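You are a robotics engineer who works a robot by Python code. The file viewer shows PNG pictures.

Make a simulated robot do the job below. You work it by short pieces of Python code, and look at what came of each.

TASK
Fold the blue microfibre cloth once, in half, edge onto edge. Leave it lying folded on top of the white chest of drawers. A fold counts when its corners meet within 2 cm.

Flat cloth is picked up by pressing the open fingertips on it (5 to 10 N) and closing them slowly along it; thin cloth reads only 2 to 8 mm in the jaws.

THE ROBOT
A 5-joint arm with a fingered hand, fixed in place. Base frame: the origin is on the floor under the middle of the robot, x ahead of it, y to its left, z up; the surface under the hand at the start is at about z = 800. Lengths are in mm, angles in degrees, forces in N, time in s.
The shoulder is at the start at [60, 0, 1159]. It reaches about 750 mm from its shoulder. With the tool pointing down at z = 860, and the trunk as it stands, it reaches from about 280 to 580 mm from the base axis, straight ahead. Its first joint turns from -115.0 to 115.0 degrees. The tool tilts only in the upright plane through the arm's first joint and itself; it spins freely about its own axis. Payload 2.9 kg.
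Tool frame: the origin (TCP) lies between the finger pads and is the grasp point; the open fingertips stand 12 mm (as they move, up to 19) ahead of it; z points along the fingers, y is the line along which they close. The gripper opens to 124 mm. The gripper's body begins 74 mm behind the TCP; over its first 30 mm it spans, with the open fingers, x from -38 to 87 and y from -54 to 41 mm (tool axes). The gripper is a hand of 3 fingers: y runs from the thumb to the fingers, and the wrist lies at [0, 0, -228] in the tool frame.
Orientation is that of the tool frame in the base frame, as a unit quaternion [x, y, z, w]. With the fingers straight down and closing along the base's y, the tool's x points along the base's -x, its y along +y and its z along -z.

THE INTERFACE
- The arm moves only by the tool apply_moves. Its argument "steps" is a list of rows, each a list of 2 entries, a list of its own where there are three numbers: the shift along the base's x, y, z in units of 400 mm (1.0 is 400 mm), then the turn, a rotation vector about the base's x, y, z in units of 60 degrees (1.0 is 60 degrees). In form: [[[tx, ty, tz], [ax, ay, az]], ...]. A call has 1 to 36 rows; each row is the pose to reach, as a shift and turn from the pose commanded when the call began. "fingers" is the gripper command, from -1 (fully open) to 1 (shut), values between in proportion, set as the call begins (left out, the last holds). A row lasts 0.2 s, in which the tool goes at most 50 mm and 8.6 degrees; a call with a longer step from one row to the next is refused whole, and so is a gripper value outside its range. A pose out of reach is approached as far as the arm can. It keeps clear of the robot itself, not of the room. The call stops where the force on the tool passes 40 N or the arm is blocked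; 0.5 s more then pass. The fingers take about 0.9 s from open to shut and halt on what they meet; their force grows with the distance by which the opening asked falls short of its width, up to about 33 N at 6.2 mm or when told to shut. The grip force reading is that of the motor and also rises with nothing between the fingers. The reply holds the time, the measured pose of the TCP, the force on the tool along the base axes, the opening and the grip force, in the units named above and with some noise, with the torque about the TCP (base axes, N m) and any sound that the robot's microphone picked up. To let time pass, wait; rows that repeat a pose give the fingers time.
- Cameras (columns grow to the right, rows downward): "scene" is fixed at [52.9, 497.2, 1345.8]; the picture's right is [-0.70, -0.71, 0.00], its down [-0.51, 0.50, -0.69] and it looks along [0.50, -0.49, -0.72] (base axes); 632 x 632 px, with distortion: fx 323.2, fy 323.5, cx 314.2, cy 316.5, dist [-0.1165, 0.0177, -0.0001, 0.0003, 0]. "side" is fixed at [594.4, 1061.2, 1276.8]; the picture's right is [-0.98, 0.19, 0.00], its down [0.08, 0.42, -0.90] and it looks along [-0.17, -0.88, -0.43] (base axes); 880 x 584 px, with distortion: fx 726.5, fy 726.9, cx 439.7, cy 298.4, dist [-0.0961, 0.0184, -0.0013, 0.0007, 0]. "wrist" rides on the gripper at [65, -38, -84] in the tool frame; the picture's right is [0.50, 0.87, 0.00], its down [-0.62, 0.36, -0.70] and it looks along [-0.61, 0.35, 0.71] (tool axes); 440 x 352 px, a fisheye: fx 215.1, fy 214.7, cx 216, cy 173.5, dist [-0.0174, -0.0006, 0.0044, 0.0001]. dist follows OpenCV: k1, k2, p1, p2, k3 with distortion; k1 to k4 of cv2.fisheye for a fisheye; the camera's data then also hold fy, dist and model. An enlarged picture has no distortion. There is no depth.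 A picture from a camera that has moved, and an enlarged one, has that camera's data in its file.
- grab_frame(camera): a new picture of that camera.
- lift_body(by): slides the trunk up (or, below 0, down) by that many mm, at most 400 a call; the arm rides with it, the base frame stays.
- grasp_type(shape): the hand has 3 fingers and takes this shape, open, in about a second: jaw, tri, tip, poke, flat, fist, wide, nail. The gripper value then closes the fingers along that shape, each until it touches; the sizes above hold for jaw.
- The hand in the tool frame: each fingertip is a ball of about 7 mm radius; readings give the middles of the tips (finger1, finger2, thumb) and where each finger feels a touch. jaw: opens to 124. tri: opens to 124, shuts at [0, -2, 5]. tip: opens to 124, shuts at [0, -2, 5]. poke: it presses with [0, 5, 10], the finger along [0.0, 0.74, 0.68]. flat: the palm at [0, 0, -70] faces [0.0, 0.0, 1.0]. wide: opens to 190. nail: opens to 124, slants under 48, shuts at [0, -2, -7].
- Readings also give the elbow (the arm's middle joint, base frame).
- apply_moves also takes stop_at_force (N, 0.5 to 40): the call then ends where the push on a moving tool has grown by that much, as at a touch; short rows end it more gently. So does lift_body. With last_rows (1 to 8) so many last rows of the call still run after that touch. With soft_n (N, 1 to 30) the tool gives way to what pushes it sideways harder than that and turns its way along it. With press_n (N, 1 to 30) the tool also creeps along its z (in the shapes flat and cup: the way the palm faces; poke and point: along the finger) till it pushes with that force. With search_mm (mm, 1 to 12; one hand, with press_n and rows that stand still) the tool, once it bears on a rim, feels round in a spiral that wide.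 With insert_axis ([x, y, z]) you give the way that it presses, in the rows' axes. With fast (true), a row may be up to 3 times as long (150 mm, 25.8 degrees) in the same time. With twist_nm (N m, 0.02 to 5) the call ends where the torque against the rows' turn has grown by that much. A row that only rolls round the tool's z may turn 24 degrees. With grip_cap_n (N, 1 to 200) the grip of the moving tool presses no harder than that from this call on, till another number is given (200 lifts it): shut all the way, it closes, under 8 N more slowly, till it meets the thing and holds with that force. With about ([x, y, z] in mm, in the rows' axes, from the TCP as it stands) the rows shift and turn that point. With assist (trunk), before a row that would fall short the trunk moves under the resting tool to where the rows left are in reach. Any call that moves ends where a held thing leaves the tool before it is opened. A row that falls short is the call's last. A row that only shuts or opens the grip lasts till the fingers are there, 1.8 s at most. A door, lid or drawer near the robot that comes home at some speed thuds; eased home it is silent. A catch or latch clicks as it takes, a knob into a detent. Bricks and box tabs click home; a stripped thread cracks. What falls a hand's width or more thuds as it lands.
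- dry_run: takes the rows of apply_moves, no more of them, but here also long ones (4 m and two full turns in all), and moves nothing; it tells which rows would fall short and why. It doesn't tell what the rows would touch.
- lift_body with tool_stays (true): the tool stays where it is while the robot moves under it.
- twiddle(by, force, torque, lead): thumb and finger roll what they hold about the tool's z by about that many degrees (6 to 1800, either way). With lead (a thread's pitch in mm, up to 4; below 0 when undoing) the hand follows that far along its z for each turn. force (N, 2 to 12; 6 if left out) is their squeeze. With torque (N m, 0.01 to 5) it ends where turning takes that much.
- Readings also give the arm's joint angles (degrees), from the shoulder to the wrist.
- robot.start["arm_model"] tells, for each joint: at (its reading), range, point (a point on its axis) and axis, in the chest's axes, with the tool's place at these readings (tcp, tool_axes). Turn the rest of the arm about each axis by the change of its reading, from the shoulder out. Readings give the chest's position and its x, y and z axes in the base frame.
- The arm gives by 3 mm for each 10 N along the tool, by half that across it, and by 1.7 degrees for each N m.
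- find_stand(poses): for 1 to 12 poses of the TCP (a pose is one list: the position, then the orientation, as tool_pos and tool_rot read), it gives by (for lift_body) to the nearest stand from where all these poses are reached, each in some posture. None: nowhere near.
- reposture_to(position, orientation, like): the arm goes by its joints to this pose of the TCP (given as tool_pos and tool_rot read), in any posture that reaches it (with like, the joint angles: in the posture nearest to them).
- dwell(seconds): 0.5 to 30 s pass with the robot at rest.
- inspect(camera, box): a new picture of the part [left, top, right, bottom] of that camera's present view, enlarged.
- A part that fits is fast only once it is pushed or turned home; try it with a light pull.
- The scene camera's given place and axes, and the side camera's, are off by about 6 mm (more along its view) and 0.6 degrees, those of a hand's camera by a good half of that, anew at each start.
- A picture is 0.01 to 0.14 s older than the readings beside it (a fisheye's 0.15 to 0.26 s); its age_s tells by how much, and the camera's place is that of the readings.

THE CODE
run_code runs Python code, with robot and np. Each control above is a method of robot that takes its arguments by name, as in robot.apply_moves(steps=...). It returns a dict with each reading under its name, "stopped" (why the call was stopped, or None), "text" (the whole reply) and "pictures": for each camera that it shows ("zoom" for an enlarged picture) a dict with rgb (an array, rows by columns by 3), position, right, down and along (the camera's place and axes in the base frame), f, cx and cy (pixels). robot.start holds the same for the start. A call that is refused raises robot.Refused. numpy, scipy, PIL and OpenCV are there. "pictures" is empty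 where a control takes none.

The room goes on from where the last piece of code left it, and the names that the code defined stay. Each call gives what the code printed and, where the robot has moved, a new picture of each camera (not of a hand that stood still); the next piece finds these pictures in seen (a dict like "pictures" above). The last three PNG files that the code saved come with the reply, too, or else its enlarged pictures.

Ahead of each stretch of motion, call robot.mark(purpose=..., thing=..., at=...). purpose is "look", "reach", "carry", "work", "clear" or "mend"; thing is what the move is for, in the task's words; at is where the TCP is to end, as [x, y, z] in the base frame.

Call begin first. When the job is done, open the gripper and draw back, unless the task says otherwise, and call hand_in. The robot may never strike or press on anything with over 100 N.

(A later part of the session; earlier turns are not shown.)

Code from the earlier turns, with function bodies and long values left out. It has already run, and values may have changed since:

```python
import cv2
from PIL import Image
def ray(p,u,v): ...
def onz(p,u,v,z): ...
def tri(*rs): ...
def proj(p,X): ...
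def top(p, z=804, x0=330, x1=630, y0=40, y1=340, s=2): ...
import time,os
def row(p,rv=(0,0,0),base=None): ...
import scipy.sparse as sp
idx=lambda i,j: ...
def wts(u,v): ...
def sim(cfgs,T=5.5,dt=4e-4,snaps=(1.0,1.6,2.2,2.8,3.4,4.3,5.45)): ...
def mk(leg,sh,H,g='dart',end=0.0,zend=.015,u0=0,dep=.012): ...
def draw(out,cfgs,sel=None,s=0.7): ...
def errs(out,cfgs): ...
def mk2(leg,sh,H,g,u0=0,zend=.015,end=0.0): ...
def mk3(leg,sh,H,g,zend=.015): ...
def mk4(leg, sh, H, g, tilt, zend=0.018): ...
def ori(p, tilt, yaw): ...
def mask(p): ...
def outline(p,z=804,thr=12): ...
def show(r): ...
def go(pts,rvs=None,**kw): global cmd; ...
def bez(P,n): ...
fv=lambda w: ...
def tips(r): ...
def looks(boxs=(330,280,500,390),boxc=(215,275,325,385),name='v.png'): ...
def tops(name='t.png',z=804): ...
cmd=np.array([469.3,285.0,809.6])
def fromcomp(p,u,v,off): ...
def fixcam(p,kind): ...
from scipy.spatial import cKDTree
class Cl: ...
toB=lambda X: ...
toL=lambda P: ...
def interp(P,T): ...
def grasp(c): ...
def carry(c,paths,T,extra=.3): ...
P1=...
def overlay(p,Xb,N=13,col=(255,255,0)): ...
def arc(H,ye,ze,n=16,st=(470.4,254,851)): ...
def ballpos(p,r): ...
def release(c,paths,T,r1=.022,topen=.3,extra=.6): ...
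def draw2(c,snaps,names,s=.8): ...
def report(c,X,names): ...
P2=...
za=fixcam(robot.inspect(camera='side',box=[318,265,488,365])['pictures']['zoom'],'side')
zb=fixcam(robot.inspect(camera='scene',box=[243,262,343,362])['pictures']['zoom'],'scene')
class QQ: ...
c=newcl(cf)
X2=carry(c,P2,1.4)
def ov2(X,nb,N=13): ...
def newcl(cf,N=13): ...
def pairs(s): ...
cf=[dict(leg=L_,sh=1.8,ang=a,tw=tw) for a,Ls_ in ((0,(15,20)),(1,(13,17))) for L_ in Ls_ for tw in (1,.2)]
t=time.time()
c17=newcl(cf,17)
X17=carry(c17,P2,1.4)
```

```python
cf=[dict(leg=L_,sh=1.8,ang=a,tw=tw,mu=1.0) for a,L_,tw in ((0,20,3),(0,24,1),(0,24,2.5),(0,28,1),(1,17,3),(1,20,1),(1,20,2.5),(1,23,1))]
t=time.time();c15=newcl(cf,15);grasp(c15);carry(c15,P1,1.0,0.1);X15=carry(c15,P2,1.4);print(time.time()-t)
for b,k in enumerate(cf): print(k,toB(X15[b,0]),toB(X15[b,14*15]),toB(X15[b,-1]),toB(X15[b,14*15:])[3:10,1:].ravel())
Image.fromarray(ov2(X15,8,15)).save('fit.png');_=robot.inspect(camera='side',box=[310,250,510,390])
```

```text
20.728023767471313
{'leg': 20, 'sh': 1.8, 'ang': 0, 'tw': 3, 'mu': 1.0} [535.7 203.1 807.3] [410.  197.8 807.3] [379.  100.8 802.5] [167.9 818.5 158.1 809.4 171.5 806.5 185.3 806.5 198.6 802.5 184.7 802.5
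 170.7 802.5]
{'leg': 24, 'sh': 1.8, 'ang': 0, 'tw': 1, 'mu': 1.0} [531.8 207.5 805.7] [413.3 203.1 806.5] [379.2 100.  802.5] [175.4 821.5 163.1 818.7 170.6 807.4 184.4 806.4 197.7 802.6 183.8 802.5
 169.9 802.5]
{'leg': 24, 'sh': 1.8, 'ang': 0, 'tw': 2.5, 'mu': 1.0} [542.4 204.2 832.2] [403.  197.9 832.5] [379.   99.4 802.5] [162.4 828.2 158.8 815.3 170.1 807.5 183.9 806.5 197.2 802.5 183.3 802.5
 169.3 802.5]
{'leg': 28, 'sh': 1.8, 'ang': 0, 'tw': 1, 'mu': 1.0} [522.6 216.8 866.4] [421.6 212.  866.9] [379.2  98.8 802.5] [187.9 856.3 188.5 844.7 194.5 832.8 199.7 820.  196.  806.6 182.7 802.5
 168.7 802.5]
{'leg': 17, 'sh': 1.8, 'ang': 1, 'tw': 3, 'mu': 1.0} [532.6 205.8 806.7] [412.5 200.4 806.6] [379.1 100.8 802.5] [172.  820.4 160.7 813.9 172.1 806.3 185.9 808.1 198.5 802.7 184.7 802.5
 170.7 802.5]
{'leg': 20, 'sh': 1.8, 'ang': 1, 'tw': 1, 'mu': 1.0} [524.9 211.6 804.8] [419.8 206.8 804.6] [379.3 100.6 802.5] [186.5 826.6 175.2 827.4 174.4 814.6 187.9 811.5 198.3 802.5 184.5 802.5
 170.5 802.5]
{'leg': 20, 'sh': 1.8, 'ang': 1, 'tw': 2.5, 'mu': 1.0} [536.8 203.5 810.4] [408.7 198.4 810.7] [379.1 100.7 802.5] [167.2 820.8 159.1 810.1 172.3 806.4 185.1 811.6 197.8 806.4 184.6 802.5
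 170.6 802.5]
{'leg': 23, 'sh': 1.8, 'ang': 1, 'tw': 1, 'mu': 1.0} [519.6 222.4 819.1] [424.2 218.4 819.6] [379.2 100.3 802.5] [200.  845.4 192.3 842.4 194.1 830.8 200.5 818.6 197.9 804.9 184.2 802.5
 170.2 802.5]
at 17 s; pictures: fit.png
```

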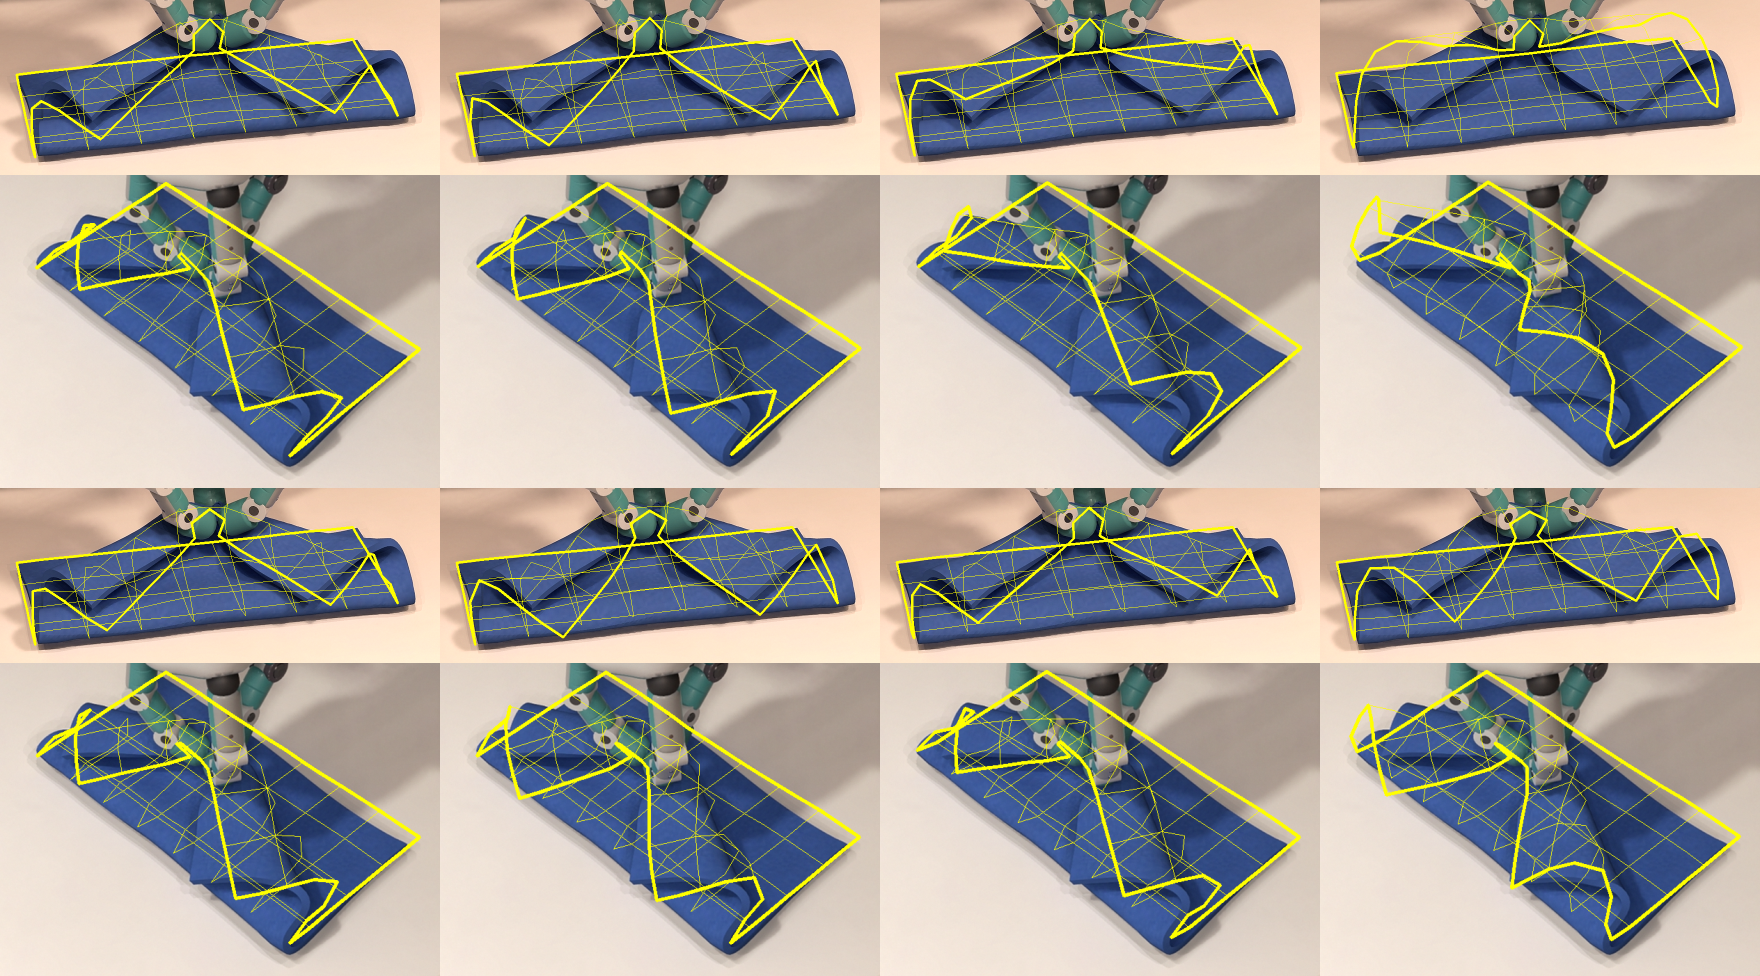

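```python
def ballpos(p,r):
    o=[];dz=-.001-.004*min(1,(r-.011)/.005)
    for dx,dy in ((0,1),(-.866,-.5),(.866,-.5)):
        for k in range(3): o.append(p+np.array([dx*(r+.008*k),dy*(r+.008*k),dz+.005*k]))
    return np.array(o)
xy=lambda y,z,sh=0:[470.4+(254-y)*.044,y+sh,z]
def trial(models,strats,N,shift,fn):
    c0=newcl(models,N);grasp(c0);carry(c0,P1,.8,0.05);P2s=P2.copy();P2s[:,1]+=np.linspace(0,shift,len(P2));X=carry(c0,P2s,1.2,.1)
    c=newcl([m for m in models for s in strats],N);c.X=np.vstack([X[b] for b in range(len(models)) for s in strats])
    names=[f"a{m['ang']} L{m['leg']} {s[0]}" for m in models for s in strats];SS=[s for m in models for s in strats]
    Xa=carry(c,[np.array([xy(165,849,shift),xy((165+s[1][0][0])/2-2,(849+s[1][0][1])/2+2,shift),xy(*s[1][0],shift)]) for s in SS],.5,.1)
    Xb=release(c,[np.array([xy(*q,shift) for q in s[1]]) for s in SS],1.3,r1=[s[2] for s in SS],topen=.2,extra=.5)
    N=c.N
    for b in range(c.nb):
        g=Xb[b].reshape(N,N,3)*1000;print(names[b],g[0,0]-g[0,-1],g[N//2,0]-g[N//2,-1],g[-1,0]-g[-1,-1],toB(Xb[b,N*(N//2)+N-1])[1].round(0)-shift)
    rows=draw2(c,[Xa,Xb],names);k=len(strats)
    Image.fromarray(np.hstack([np.vstack(rows[i*k:i*k+k]) for i in range(len(models))])).save(fn)
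strats=[('low sweep',[(148,825),(143,825),(128,825),(112,826),(100,835),(95,865)],.020),
('straight up',[(148,825),(148,826),(148,840),(148,860),(148,880),(148,890)],.020),
('mid sweep',[(150,835),(145,833),(130,831),(114,831),(100,838),(95,865)],.020),
('high',[(156,845),(151,845),(136,843),(120,843),(105,850),(100,870)],.020),
('wide',[(148,826),(135,826),(118,826),(100,826),(90,835),(85,865)],.045),
('tight',[(148,823),(143,823),(128,823),(112,824),(100,835),(95,865)],.015),
('far',[(135,826),(130,826),(118,826),(105,827),(95,835),(90,865)],.020)]
models=[dict(leg=L_,sh=1.8,ang=a,tw=tw,mu=1.0) for a,L_,tw in ((0,18,1.5),(0,23,1.5),(1,15,1.5),(1,19,1.5))]
t=time.time();trial(models,strats,15,-10,'sim6.png');print(time.time()-t);_=robot.inspect(camera='side',box=[310,250,510,390])
```

```text
a0 L18 low sweep [ -0.1 -28.    8. ] [  0.1 -27.7   8. ] [  0.3 -27.9   8. ] 116.0
a0 L18 straight up [ -0.2 -55.9   8. ] [  0.  -55.8   8. ] [  0.2 -55.9   8. ] 116.0
a0 L18 mid sweep [ -0.2 -56.    8. ] [ -0.  -55.9   8. ] [  0.1 -56.    8. ] 116.0
a0 L18 high [ -0.3 -56.    8. ] [ -0.1 -55.9   8. ] [  0.1 -56.    8. ] 115.0
a0 L18 wide [ -0.2 -55.9   8. ] [  0.  -55.8   8. ] [  0.2 -56.    8. ] 116.0
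a0 L18 tight [ 1.3 27.4  0. ] [ 1.4 27.3  0. ] [ 1.5 26.8 -0. ] 116.0
a0 L18 far [-0.1 27.   0. ] [ 0.1 27.   0. ] [ 0.3 27.   0. ] 114.0
a0 L23 low sweep [-0.  -0.5  4. ] [ 0.1 -0.5  4. ] [ 0.2 -0.6  4. ] 114.0
a0 L23 straight up [-0.1 -0.6  4. ] [ 0.  -0.3  4. ] [ 0.1 -0.6  4. ] 114.0
a0 L23 mid sweep [-0.  -0.7  4. ] [ 0.1 -0.4  4. ] [ 0.2 -0.7  4. ] 114.0
a0 L23 high [-0.2 -0.7  4. ] [-0.  -0.4  4. ] [ 0.1 -0.6  4. ] 114.0
a0 L23 wide [ -0.3 -55.9   8.7] [ -0.  -55.7   8.8] [  0.2 -55.9   8.7] 114.0
a0 L23 tight [ 0.  -0.5  4. ] [ 0.2 -0.5  4. ] [ 0.3 -0.6  4. ] 114.0
a0 L23 far [-0.1 27.1 -0. ] [ 0.1 27.3  0. ] [ 0.2 27.1  0. ] 114.0
a1 L15 low sweep [-0.  25.5  0. ] [ 0.2 27.  -0. ] [ 0.5 25.3  0. ] 117.0
a1 L15 straight up [ 0.2 24.4  0. ] [ 0.4 25.7  0. ] [ 0.7 23.9  0. ] 117.0
a1 L15 mid sweep [-0.4 25.7  0. ] [-0.1 26.9 -0. ] [ 0.1 26.1  0. ] 117.0
a1 L15 high [-0.1 25.5  0. ] [ 0.2 26.7  0. ] [ 0.4 25.2  0. ] 117.0
a1 L15 wide [-0.1 25.2 -0. ] [ 0.1 26.5  0. ] [ 0.4 25.1  0. ] 117.0
a1 L15 tight [-0.1 25.3  0. ] [ 0.1 27.1  0. ] [ 0.4 25.4  0. ] 117.0
a1 L15 far [-0.  28.6  0. ] [ 0.2 30.2  0. ] [ 0.4 28.5  0. ] 118.0
a1 L19 low sweep [-0.6 14.9  0. ] [-0.3 16.8  0. ] [-0.1 15.9 -0. ] 116.0
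a1 L19 straight up [-0.8 13.2  0. ] [-0.6 14.7  0. ] [-0.4 14.1  0. ] 116.0
a1 L19 mid sweep [ 0.3 15.2  0. ] [ 0.6 16.2  0. ] [ 0.8 14.3  0. ] 116.0
a1 L19 high [ 0.5 17.2  0. ] [ 0.8 18.   0. ] [ 1.  15.8  0. ] 116.0
a1 L19 wide [-0.4 17.4 -0. ] [-0.1 18.7  0. ] [ 0.1 17.   0. ] 116.0
a1 L19 tight [ 0.1 15.7  0. ] [ 0.4 16.7 -0. ] [ 0.6 15.1  0. ] 116.0
a1 L19 far [ 0.1 27.  -0. ] [ 0.3 28.3  0. ] [ 0.4 26.9  0. ] 116.0
93.37497758865356
at 17 s; pictures: none, as the robot has not moved
```

View /workdir/runs/start0/sim6.png

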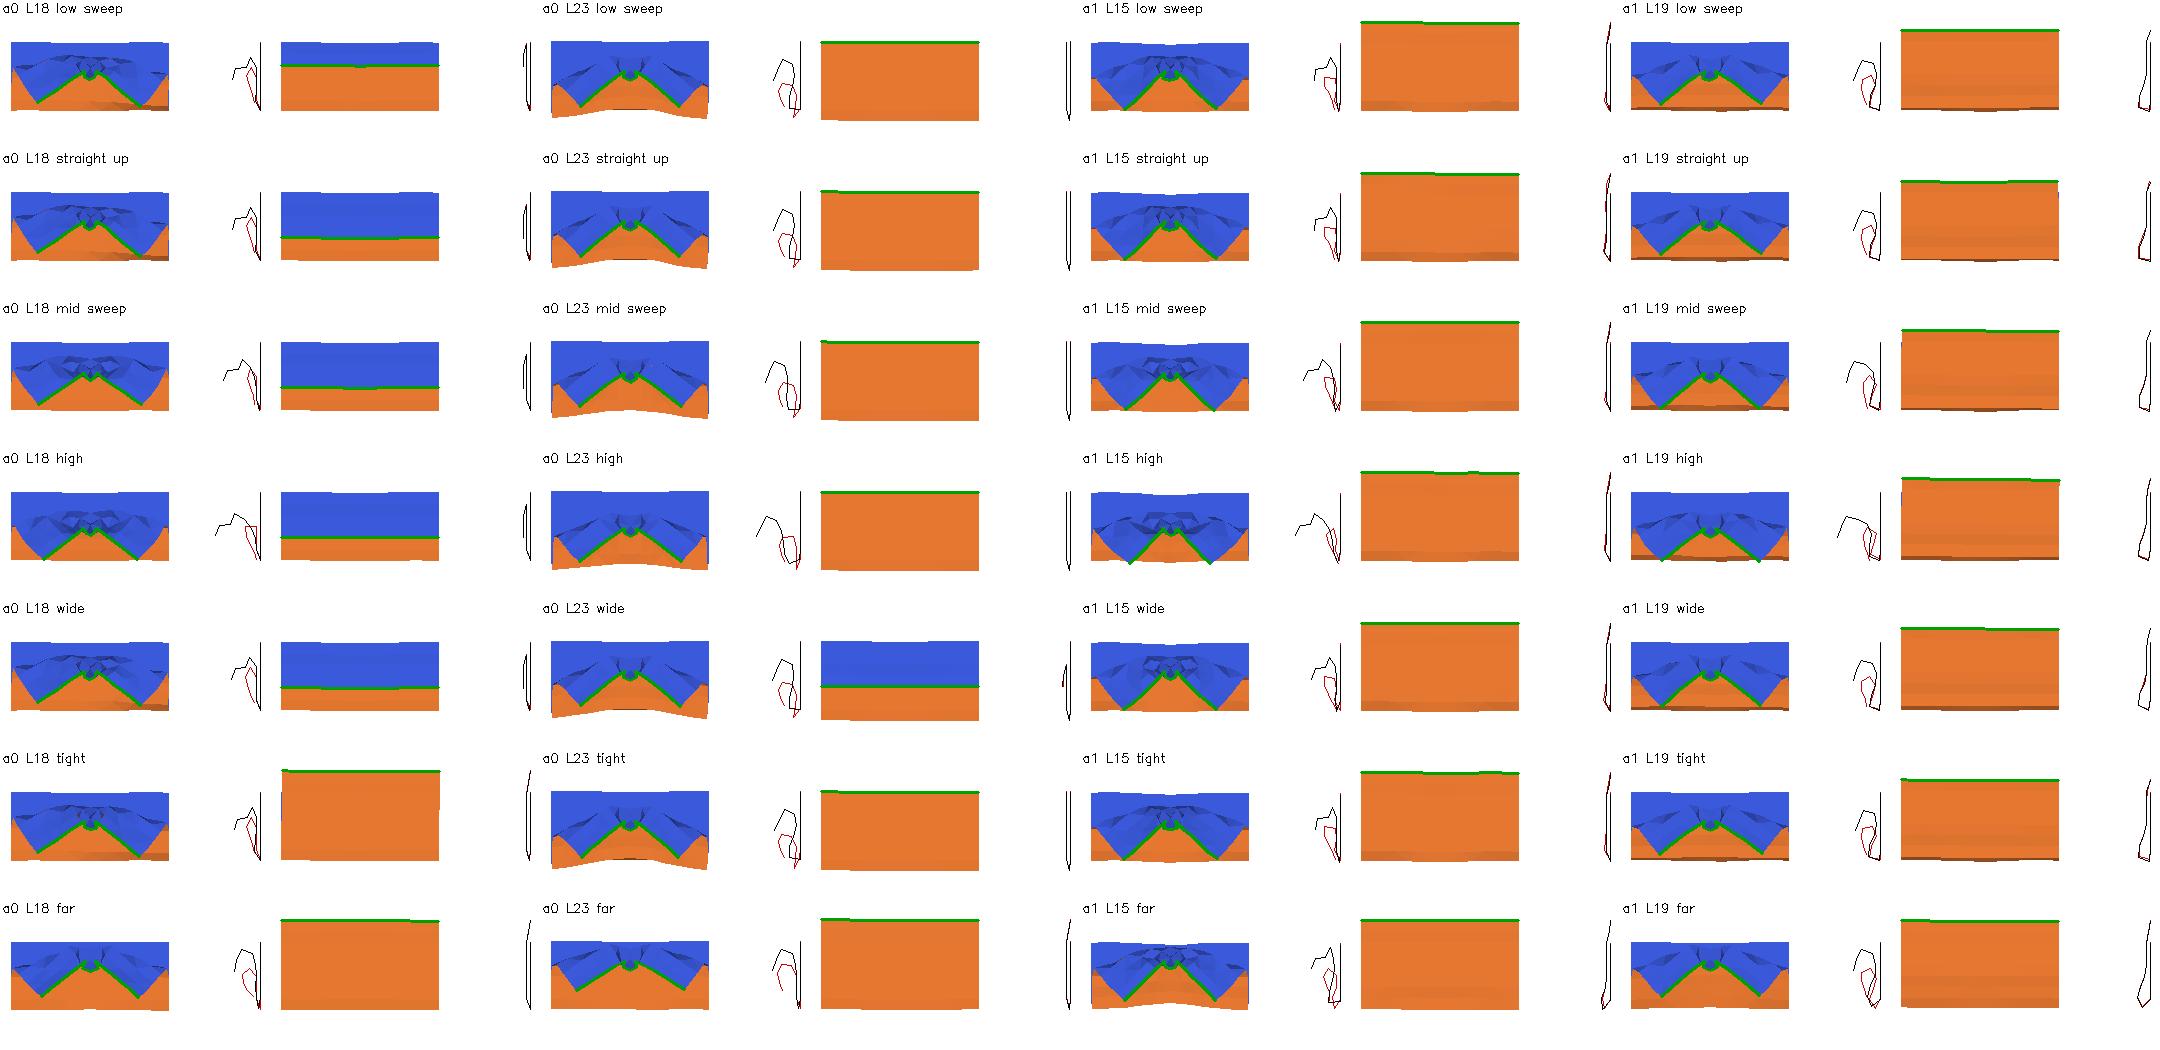

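```python
strats=[('825 r19',[(153,825),(148,825),(135,825),(118,826),(105,832),(98,865)],.019),
('823 r19',[(153,823),(148,823),(135,823),(118,824),(105,830),(98,865)],.019),
('821 r19',[(153,821),(148,821),(135,822),(118,824),(105,830),(98,865)],.019),
('823 r15',[(153,823),(148,823),(135,823),(118,824),(105,830),(98,865)],.015),
('still',[(153,825),(153,825),(153,825),(153,825),(153,825),(153,825)],.019),
('high',[(160,841),(155,839),(142,833),(125,827),(108,827),(98,850)],.019),
('147',[(147,824),(142,824),(130,824),(116,825),(105,832),(98,865)],.019)]
models=[dict(leg=L_,sh=1.8,ang=a,tw=tw,mu=1.0) for a,L_,tw in ((0,20,1.5),(0,23,1.5),(1,15,1.5),(1,19,1.5))]
t=time.time();trial(models,strats,15,0,'sim7.png');print(time.time()-t);_=robot.inspect(camera='side',box=[310,250,510,390])
```

```text
a0 L20 825 r19 [-0.3 -0.6  4. ] [-0.2 -0.5  4. ] [-0.1 -0.6  4. ] 106.0
a0 L20 823 r19 [-0.3 -0.6  4. ] [-0.2 -0.6  4. ] [-0.1 -0.6  4. ] 106.0
a0 L20 821 r19 [-0.3 -0.7  4. ] [-0.2 -0.6  4. ] [-0.1 -0.6  3.9] 105.0
a0 L20 823 r15 [-0.3 -0.6  4. ] [-0.2 -0.5  4. ] [-0.2 -0.6  4. ] 106.0
a0 L20 still [  1.  -56.1   8.8] [ -0.1 -48.6  22.8] [ -1.2 -56.1   8.7] 106.0
a0 L20 high [-0.4 -0.5  4. ] [-0.2 -0.5  4. ] [-0.2 -0.5  4. ] 106.0
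a0 L20 147 [-0.3 -0.6  4. ] [-0.2 -0.5  4. ] [-0.1 -0.5  4. ] 106.0
a0 L23 825 r19 [-0.1 -0.6  4. ] [ 0.  -0.4  4. ] [ 0.2 -0.6  4. ] 104.0
a0 L23 823 r19 [ -0.3 -55.9   8.7] [ -0.1 -55.6   8.8] [  0.1 -56.    8.7] 105.0
a0 L23 821 r19 [-0.1 -0.6  4. ] [-0.  -0.3  4. ] [ 0.1 -0.5  4. ] 105.0
a0 L23 823 r15 [-0.1 -0.6  4. ] [-0.  -0.2  4. ] [ 0.1 -0.6  4. ] 105.0
a0 L23 still [ -0.3 -56.    8.7] [ -0.1 -55.7   8.8] [  0.1 -56.    8.7] 104.0
a0 L23 high [-0.1 -0.6  4. ] [-0.  -0.4  4. ] [ 0.1 -0.6  4. ] 104.0
a0 L23 147 [-0.1 -0.5  4. ] [ 0.  -0.4  4. ] [ 0.1 -0.5  4. ] 104.0
a1 L15 825 r19 [-0.3  3.2  3.9] [-0.   5.6  3.9] [0.2 3.3 3.8] 108.0
a1 L15 823 r19 [-0.4  4.1  3.9] [-0.1  6.6  3.8] [0.2 4.4 3.9] 108.0
a1 L15 821 r19 [-0.3  9.8  2.4] [-0.  11.9  0.8] [0.3 9.8 2.4] 108.0
a1 L15 823 r15 [-0.5  7.7  3.5] [-0.2 10.3  2.4] [0.1 8.2 3.3] 108.0
a1 L15 still [ -0.2 -45.8  21.4] [ -0.6 -48.8  10.8] [ -0.3 -52.8  13.9] 108.0
a1 L15 high [-0.5 -3.6  3.9] [-0.2 -1.7  3.9] [ 0.  -2.9  4. ] 107.0
a1 L15 147 [-0.3 15.4  0. ] [ 0.  17.8 -0. ] [ 0.3 15.4  0. ] 108.0
a1 L19 825 r19 [-0.4 -0.   4. ] [-0.2  1.4  3.9] [-0.1  0.1 -4. ] 106.0
a1 L19 823 r19 [-0.5  0.3  4. ] [-0.2  2.   3.9] [0.  0.8 4. ] 106.0
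a1 L19 821 r19 [-0.2  0.6  4. ] [0.  2.1 3.9] [0.2 0.7 4. ] 106.0
a1 L19 823 r15 [-0.3 -0.4  4. ] [-0.   1.1  4. ] [ 0.2 -0.3  4. ] 106.0
a1 L19 still [ 5.7 -9.1  3.9] [ -0.1 -22.4  30.9] [-6.  -8.9  3.9] 106.0
a1 L19 high [-0.2 -6.9  3.9] [ 0.  -5.5  4. ] [ 0.3 -7.   3.9] 106.0
a1 L19 147 [-0.5  5.9  3.8] [-0.2  7.6  3.8] [0.1 6.3 3.8] 106.0
82.6434576511383
at 17 s; pictures: none, as the robot has not moved
```

```python
r=go([xy(161,844),xy(157.5,838),xy(155,832),xy(154,827)])
za2=fixcam(robot.inspect(camera='side',box=[318,265,488,365])['pictures']['zoom'],'side')
zb2=fixcam(robot.inspect(camera='scene',box=[243,262,343,362])['pictures']['zoom'],'scene')
def cmp(p,q):
    im=np.clip(q['rgb']*1.5,0,255).astype(np.uint8).copy()
    cs,_=cv2.findContours((mask(p)>12).astype(np.uint8),cv2.RETR_EXTERNAL,cv2.CHAIN_APPROX_NONE)
    cv2.drawContours(im,cs,-1,(255,255,0),1);return cv2.resize(im,(int(im.shape[1]*632/im.shape[0]),632))
Image.fromarray(np.hstack([cmp(za,za2),cmp(zb,zb2)])).save('v.png')
```

```text
{'stopped': None, 'time_s': 17.7, 'tool_pos': [474.3, 153.8, 826.6], 'tool_rot': [-0.022, 1.0, -0.001, -0.001], 'contact_force': [-0.6, 1.2, 0.4], 'moment': [-0.01, 0.0, 0.01], 'grip_width': 19.0, 'grip_force': 33.3, 'fingertips': [[7.0, 4.1, 1.4], [-7.0, 4.2, 0.5], [-0.7, -9.3, 1.2]]}
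at 18 s; pictures: scene, wrist, side, v.png
```

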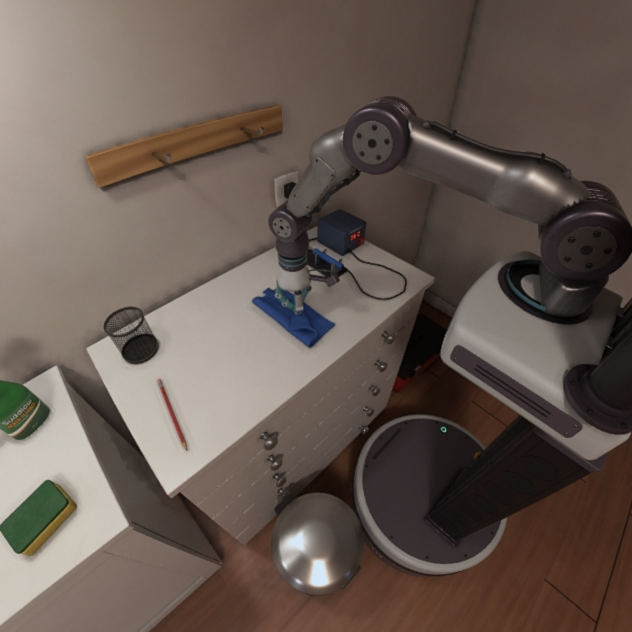

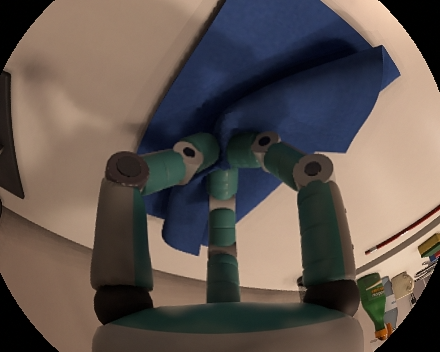

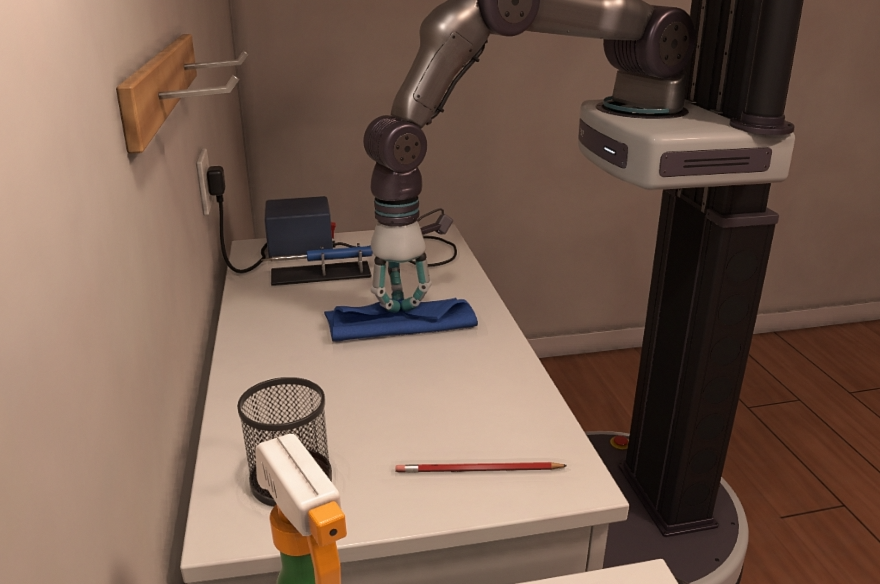

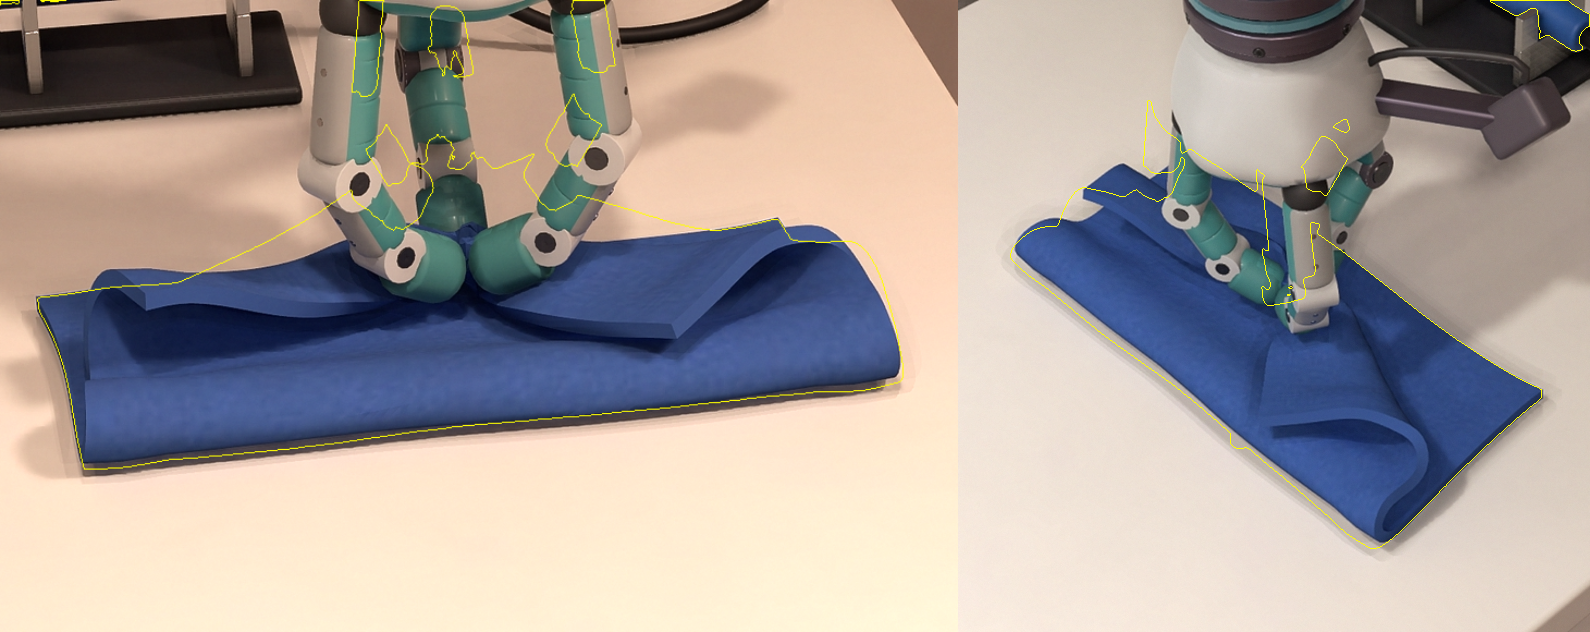

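```python
zc=fixcam(robot.inspect(camera='scene',box=[285,305,340,360])['pictures']['zoom'],'scene')
im=np.clip(zc['rgb']*2.,0,255).astype(np.uint8).copy()
for y in range(150,221,10):
    uv=proj(zc,np.array([[369.5,y,z] for z in (800,840)],float)).astype(int);cv2.line(im,tuple(uv[0]),tuple(uv[1]),(255,255,0),1);cv2.putText(im,str(y),tuple(uv[0]+[0,14]),0,.4,(255,0,0))
for z in range(800,841,10):
    uv=proj(zc,np.array([[369.5,y,z] for y in (150,220)],float)).astype(int);cv2.line(im,tuple(uv[0]),tuple(uv[1]),(255,255,0),1)
Image.fromarray(im).save('v.png')
for p,nm in ((za,'before'),(za2,'now')):
    m=mask(p)>12
    for u in (120,300,450,600,800):
        v=np.nonzero(m[:,u])[0].max();print(nm,u,onz(p,u,v,802.5),end='; ')
    print()
for p,nm in ((zb,'before'),(zb2,'now')):
    m=mask(p)>12
    for u in (90,170,240,330,390):
        v=np.nonzero(m[:,u])[0].max();print(nm,u,onz(p,u,v,805),end='; ')
    print()
```

```text
before 120 [557.4 206.  802.5]; before 300 [510.2 203.8 802.5]; before 450 [470.  201.1 802.5]; before 600 [429.7 201.6 802.5]; before 800 [374.8 201.5 802.5]; 
now 120 [557.1 202.3 802.5]; now 300 [509.8 200.  802.5]; now 450 [469.9 200.5 802.5]; now 600 [429.5 201.1 802.5]; now 800 [373.8 197.5 802.5]; 
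before 90 [546.6 206.6 805. ]; before 170 [498.9 206.2 805. ]; before 240 [460.9 204.6 805. ]; before 330 [411.7 205.5 805. ]; before 390 [379.9 206.7 805. ]; 
now 90 [551.  203.2 805. ]; now 170 [503.3 202.6 805. ]; now 240 [463.2 202.7 805. ]; now 330 [414.4 203.  805. ]; now 390 [384.3 202.5 805. ];
at 18 s; pictures: v.png
```

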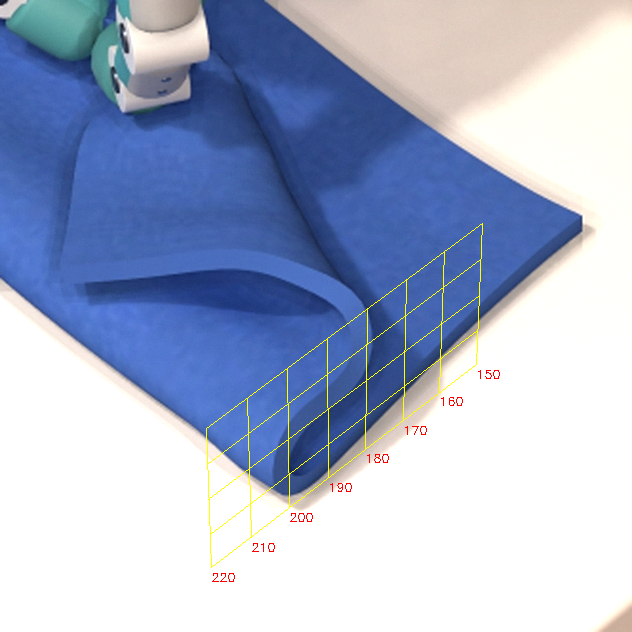

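```python
robot.mark(purpose='clear',thing='blue microfibre cloth: let go and brush the edge forward',at=[477,100,870])
r=go([xy(150,826.5),xy(141,826.5),xy(129,826.5),xy(117,827.5),xy(107,833),xy(101,847),xy(100,870)],fingers=fv(25))
L=looks(boxs=(310,250,500,370),boxc=(240,255,350,365))
```

```text
{'stopped': None, 'time_s': 19.9, 'tool_pos': [476.1, 99.1, 867.7], 'tool_rot': [-0.022, 1.0, -0.001, -0.001], 'contact_force': [-0.3, -0.2, -0.7], 'moment': [0.03, 0.01, 0.03], 'grip_width': 26.2, 'grip_force': 0.1, 'fingertips': [[17.6, 9.3, 4.2], [-17.2, 10.3, 5.1], [0.1, -18.8, 4.6]]}
at 20 s; pictures: scene, wrist, side, v.png
```

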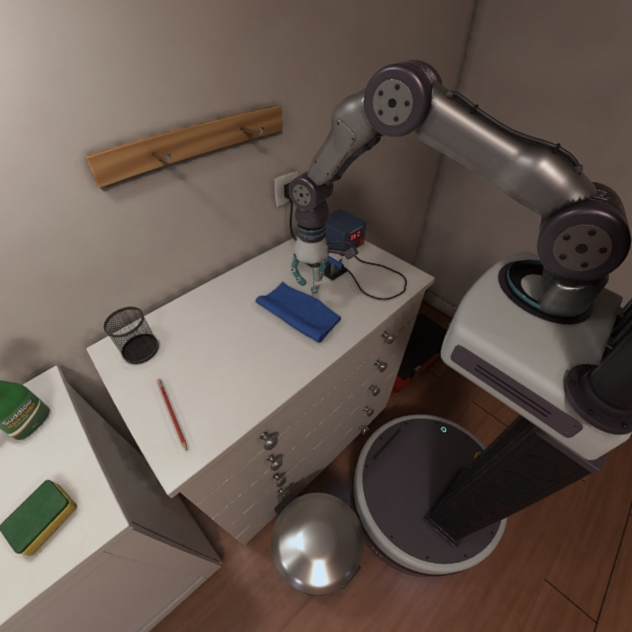

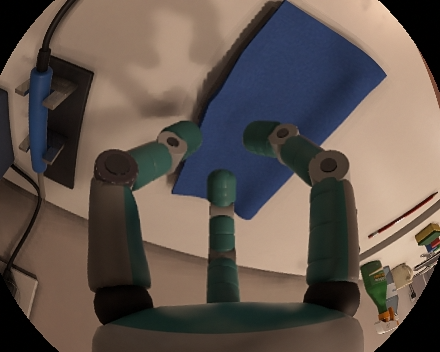

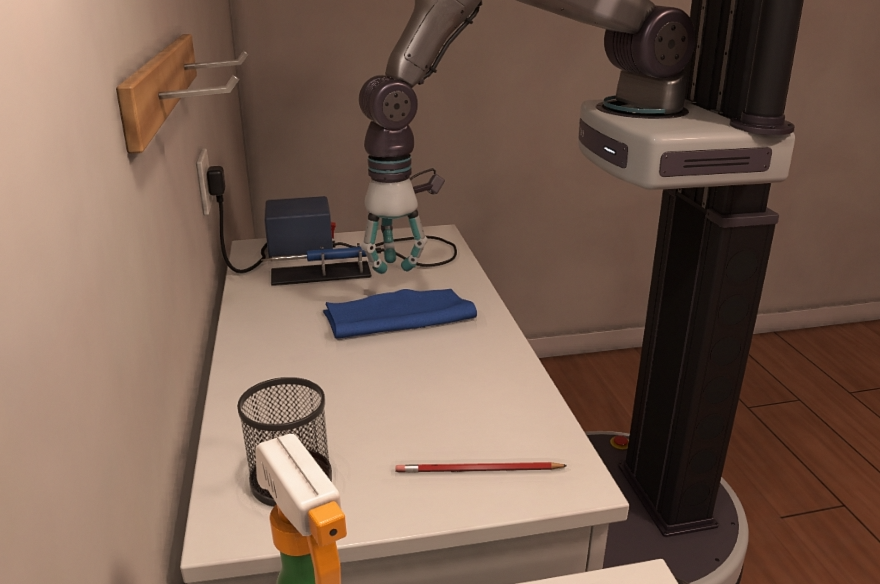

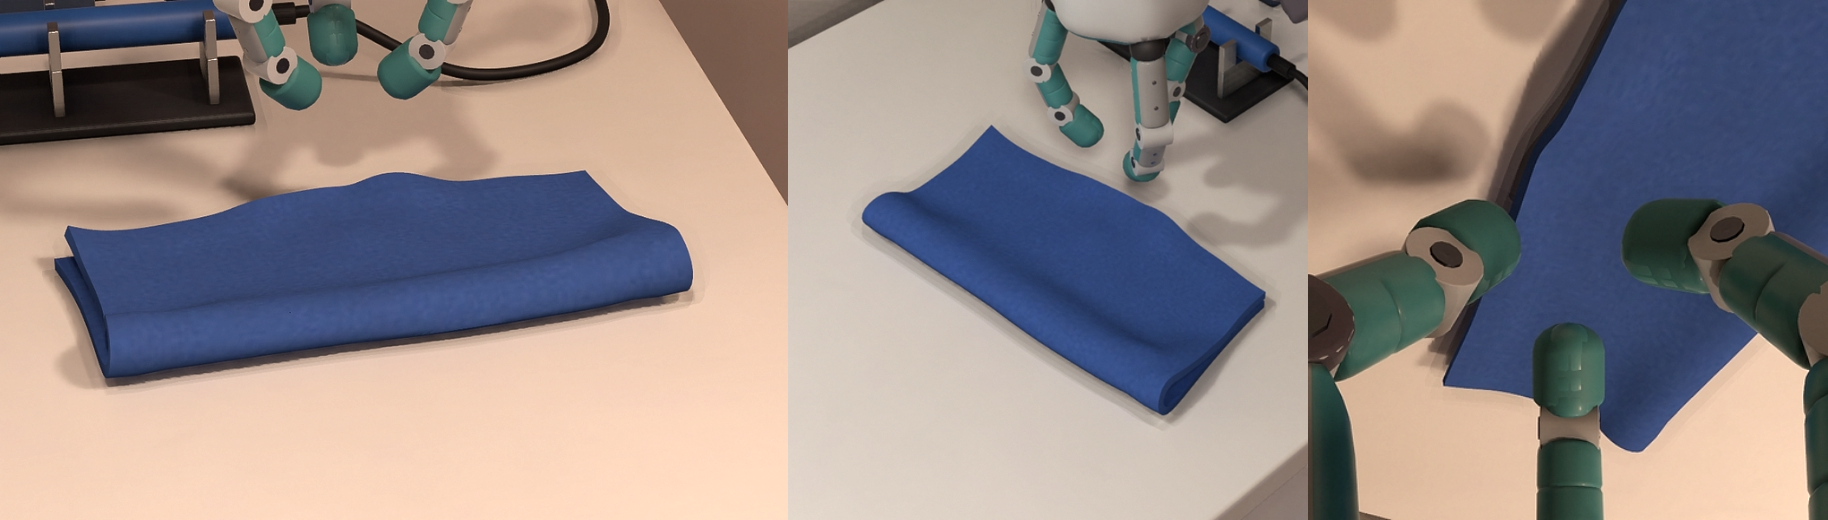

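```python
pa=fixcam(robot.inspect(camera='side',box=[312,292,372,345])['pictures']['zoom'],'side')
pb=fixcam(robot.inspect(camera='scene',box=[308,300,352,344])['pictures']['zoom'],'scene')
pc=fixcam(robot.inspect(camera='side',box=[430,275,490,328])['pictures']['zoom'],'side')
pd_=fixcam(robot.inspect(camera='scene',box=[252,270,296,314])['pictures']['zoom'],'scene')
pe=robot.inspect(camera='wrist',box=[240,0,330,70])['pictures']['zoom']
pf=robot.inspect(camera='wrist',box=[150,140,230,220])['pictures']['zoom']
B_=lambda p:np.clip(p['rgb']*1.7,0,255).astype(np.uint8)
Image.fromarray(np.hstack([B_(pa),B_(pd_)[:580]])).save('far.png');Image.fromarray(np.hstack([B_(pc),B_(pb)[:580]])).save('near.png');Image.fromarray(np.hstack([B_(pe),B_(pf)])).save('wr.png')
print(pa['rgb'].shape,pb['rgb'].shape,pe['rgb'].shape);_=robot.inspect(camera='side',box=[310,250,510,390])
```

```text
(580, 880, 3) (632, 632, 3) (440, 440, 3)
at 20 s; pictures: far.png, near.png, wr.png
```

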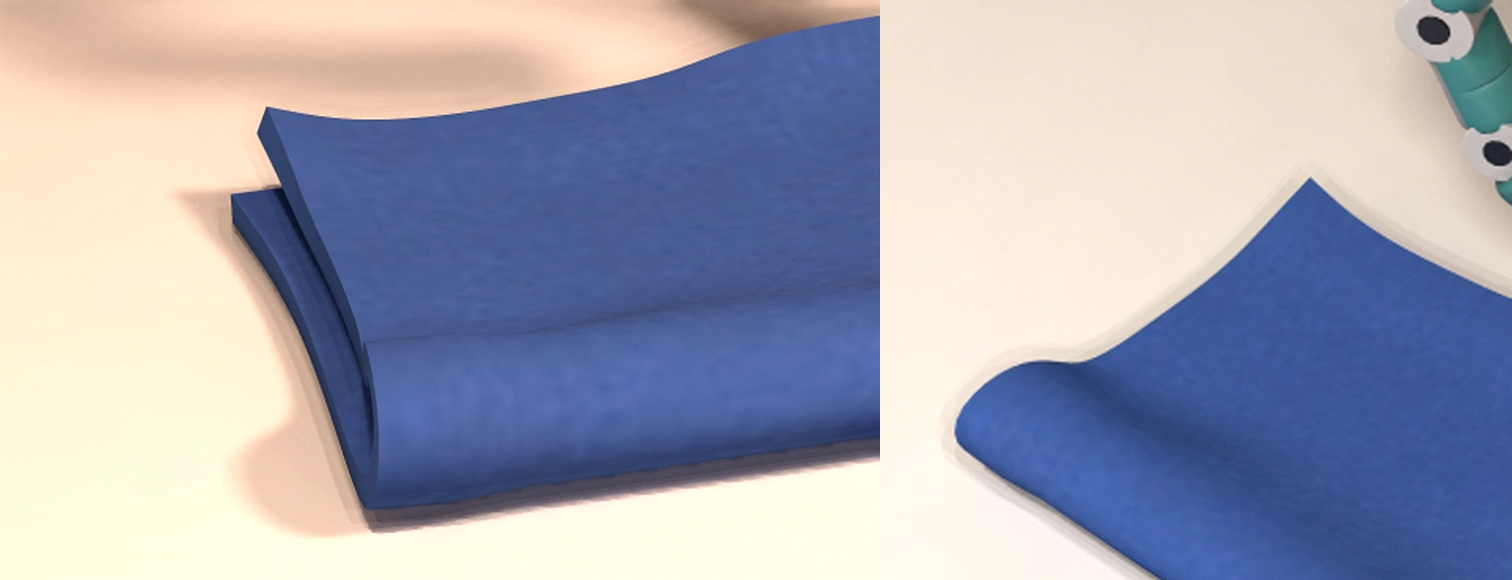

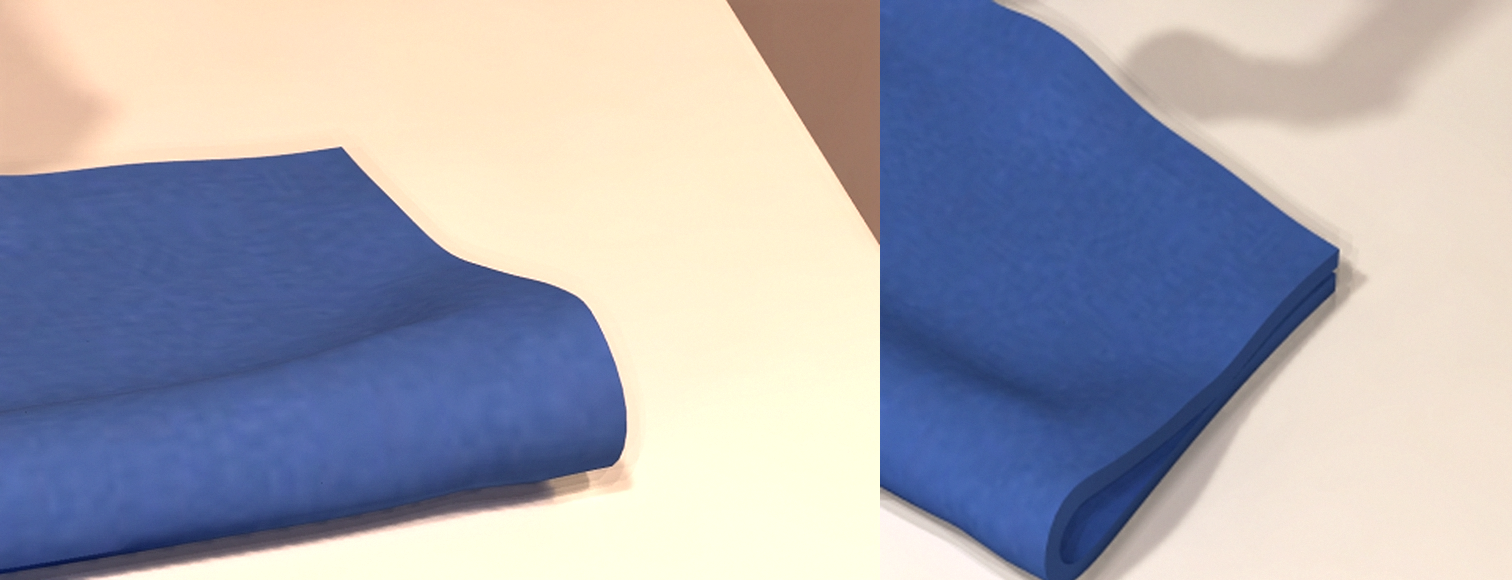

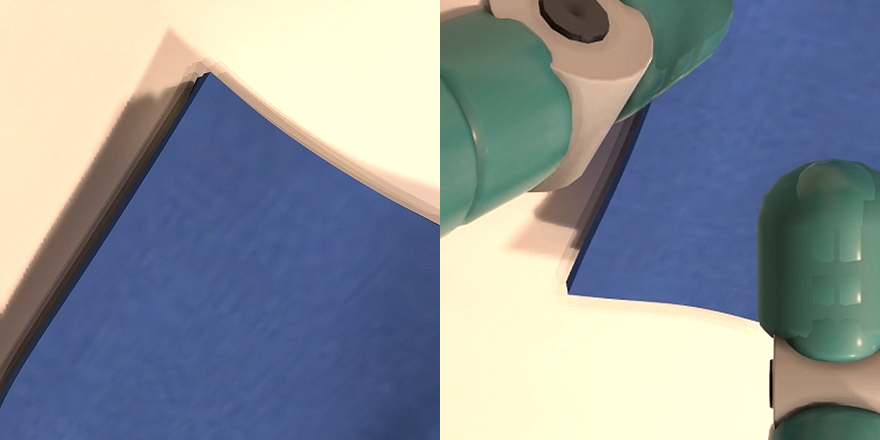

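```python
Dt,e=tri(ray(pa,268,107),ray(pd_,1310-880,177));Ab=onz(pa,232,194,803.5);print('far top',Dt,e,'far bottom',Ab,Dt-Ab,np.linalg.norm(Dt-Ab))
print('with wrist',tri(ray(pa,268,107),ray(pd_,430,177),ray(pf,569-440,294)))
Ct,e=tri(ray(pc,342,147),ray(pb,1339-880,249));Bb=onz(pb,1335-880,273,805.5);print('near top',Ct,e,'near bottom',Bb,Ct-Bb,np.linalg.norm(Ct-Bb))
```

```text
far top [570.3 104.1 814.2] [0.6, 0.6] far bottom [576.3 106.5 803.5] [-6.  -2.4 10.7] 12.449945133182105
with wrist (array([570. , 106.3, 816.3]), [0.8, 2.0, 1.8])
near top [381.2  89.8 812. ] [0.7, 0.7] near bottom [380.9  90.4 805.5] [ 0.3 -0.7  6.5] 6.588502769030672
at 20 s; pictures: none, as the robot has not moved
```

```python
robot.mark(purpose='clear',thing='blue microfibre cloth',at=[430,80,1000])
pts,s=bez([cmd,[476,100,940],[430,80,1000]],6)
r=go(pts,fingers=-1)
robot.dwell(seconds=3)
pa2=fixcam(robot.inspect(camera='side',box=[312,292,372,345])['pictures']['zoom'],'side')
pb2=fixcam(robot.inspect(camera='scene',box=[308,300,352,344])['pictures']['zoom'],'scene')
Image.fromarray(np.hstack([cmp(pa,pa2),cmp(pb,pb2)])).save('v.png')
```

```text
{'stopped': None, 'time_s': 21.7, 'tool_pos': [429.7, 78.7, 998.8], 'tool_rot': [-0.022, 1.0, -0.001, -0.001], 'contact_force': [-0.2, -0.7, -0.5], 'moment': [0.01, 0.01, 0.0], 'grip_width': 122.9, 'grip_force': 0.0, 'fingertips': [[59.9, 33.8, 5.6], [-59.5, 33.9, 5.7], [-0.2, -68.8, 4.5]]}
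at 25 s; pictures: scene, wrist, side, v.png
```

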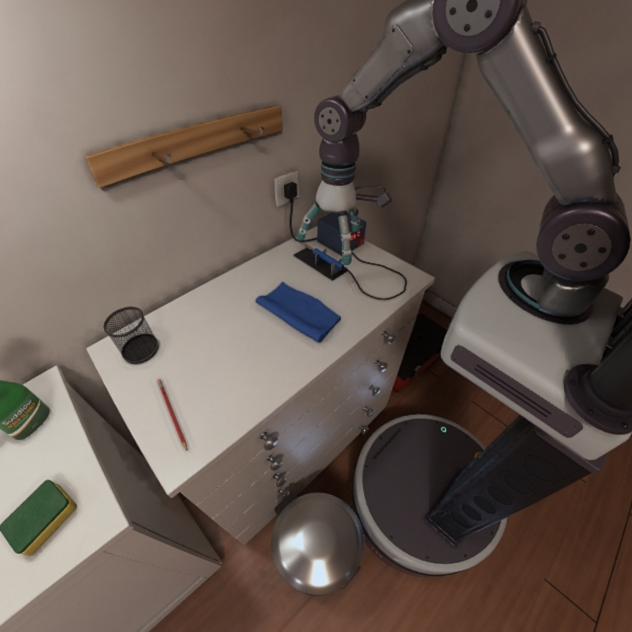

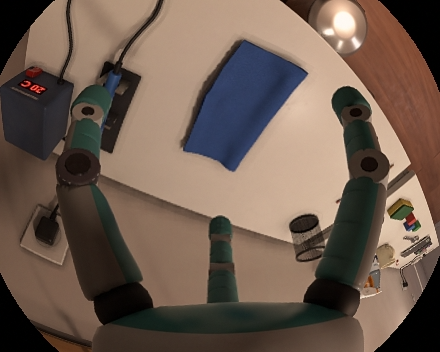

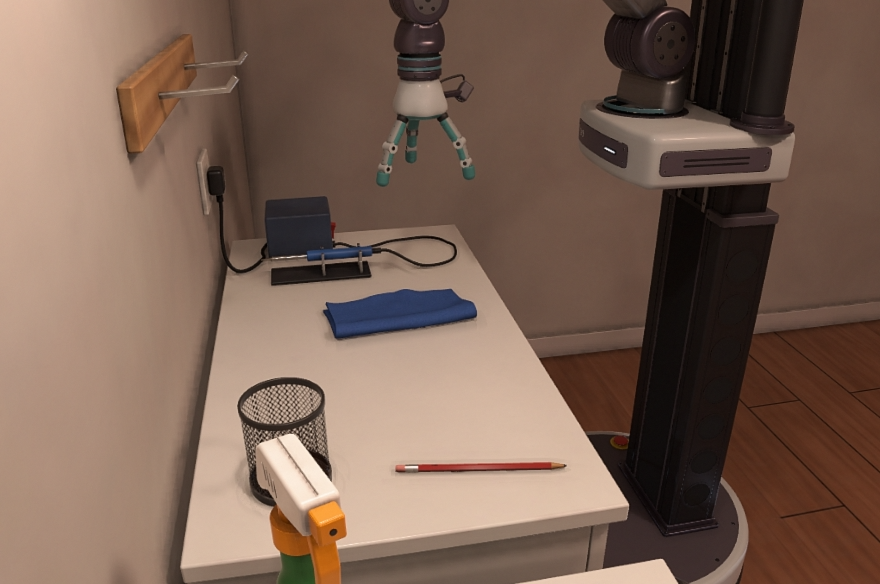

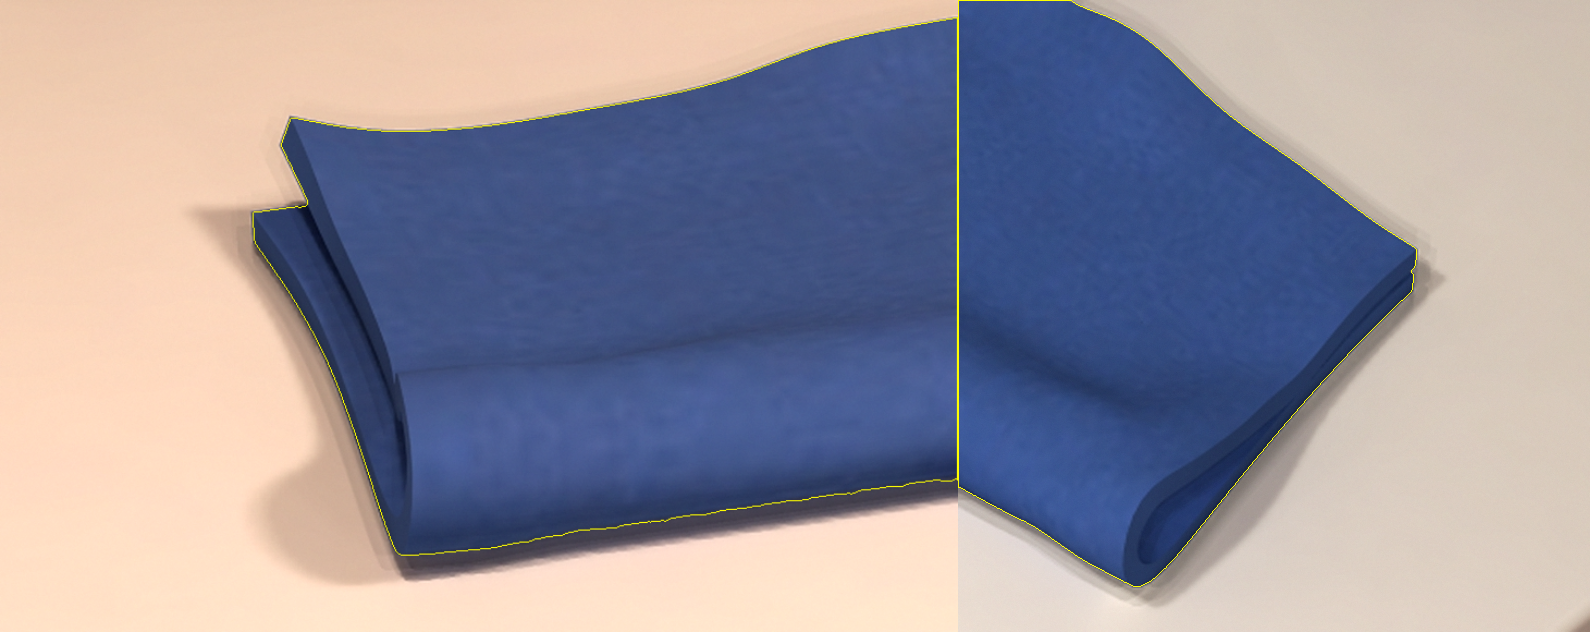

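Request:
hand_in()

```text
Handed in.
```

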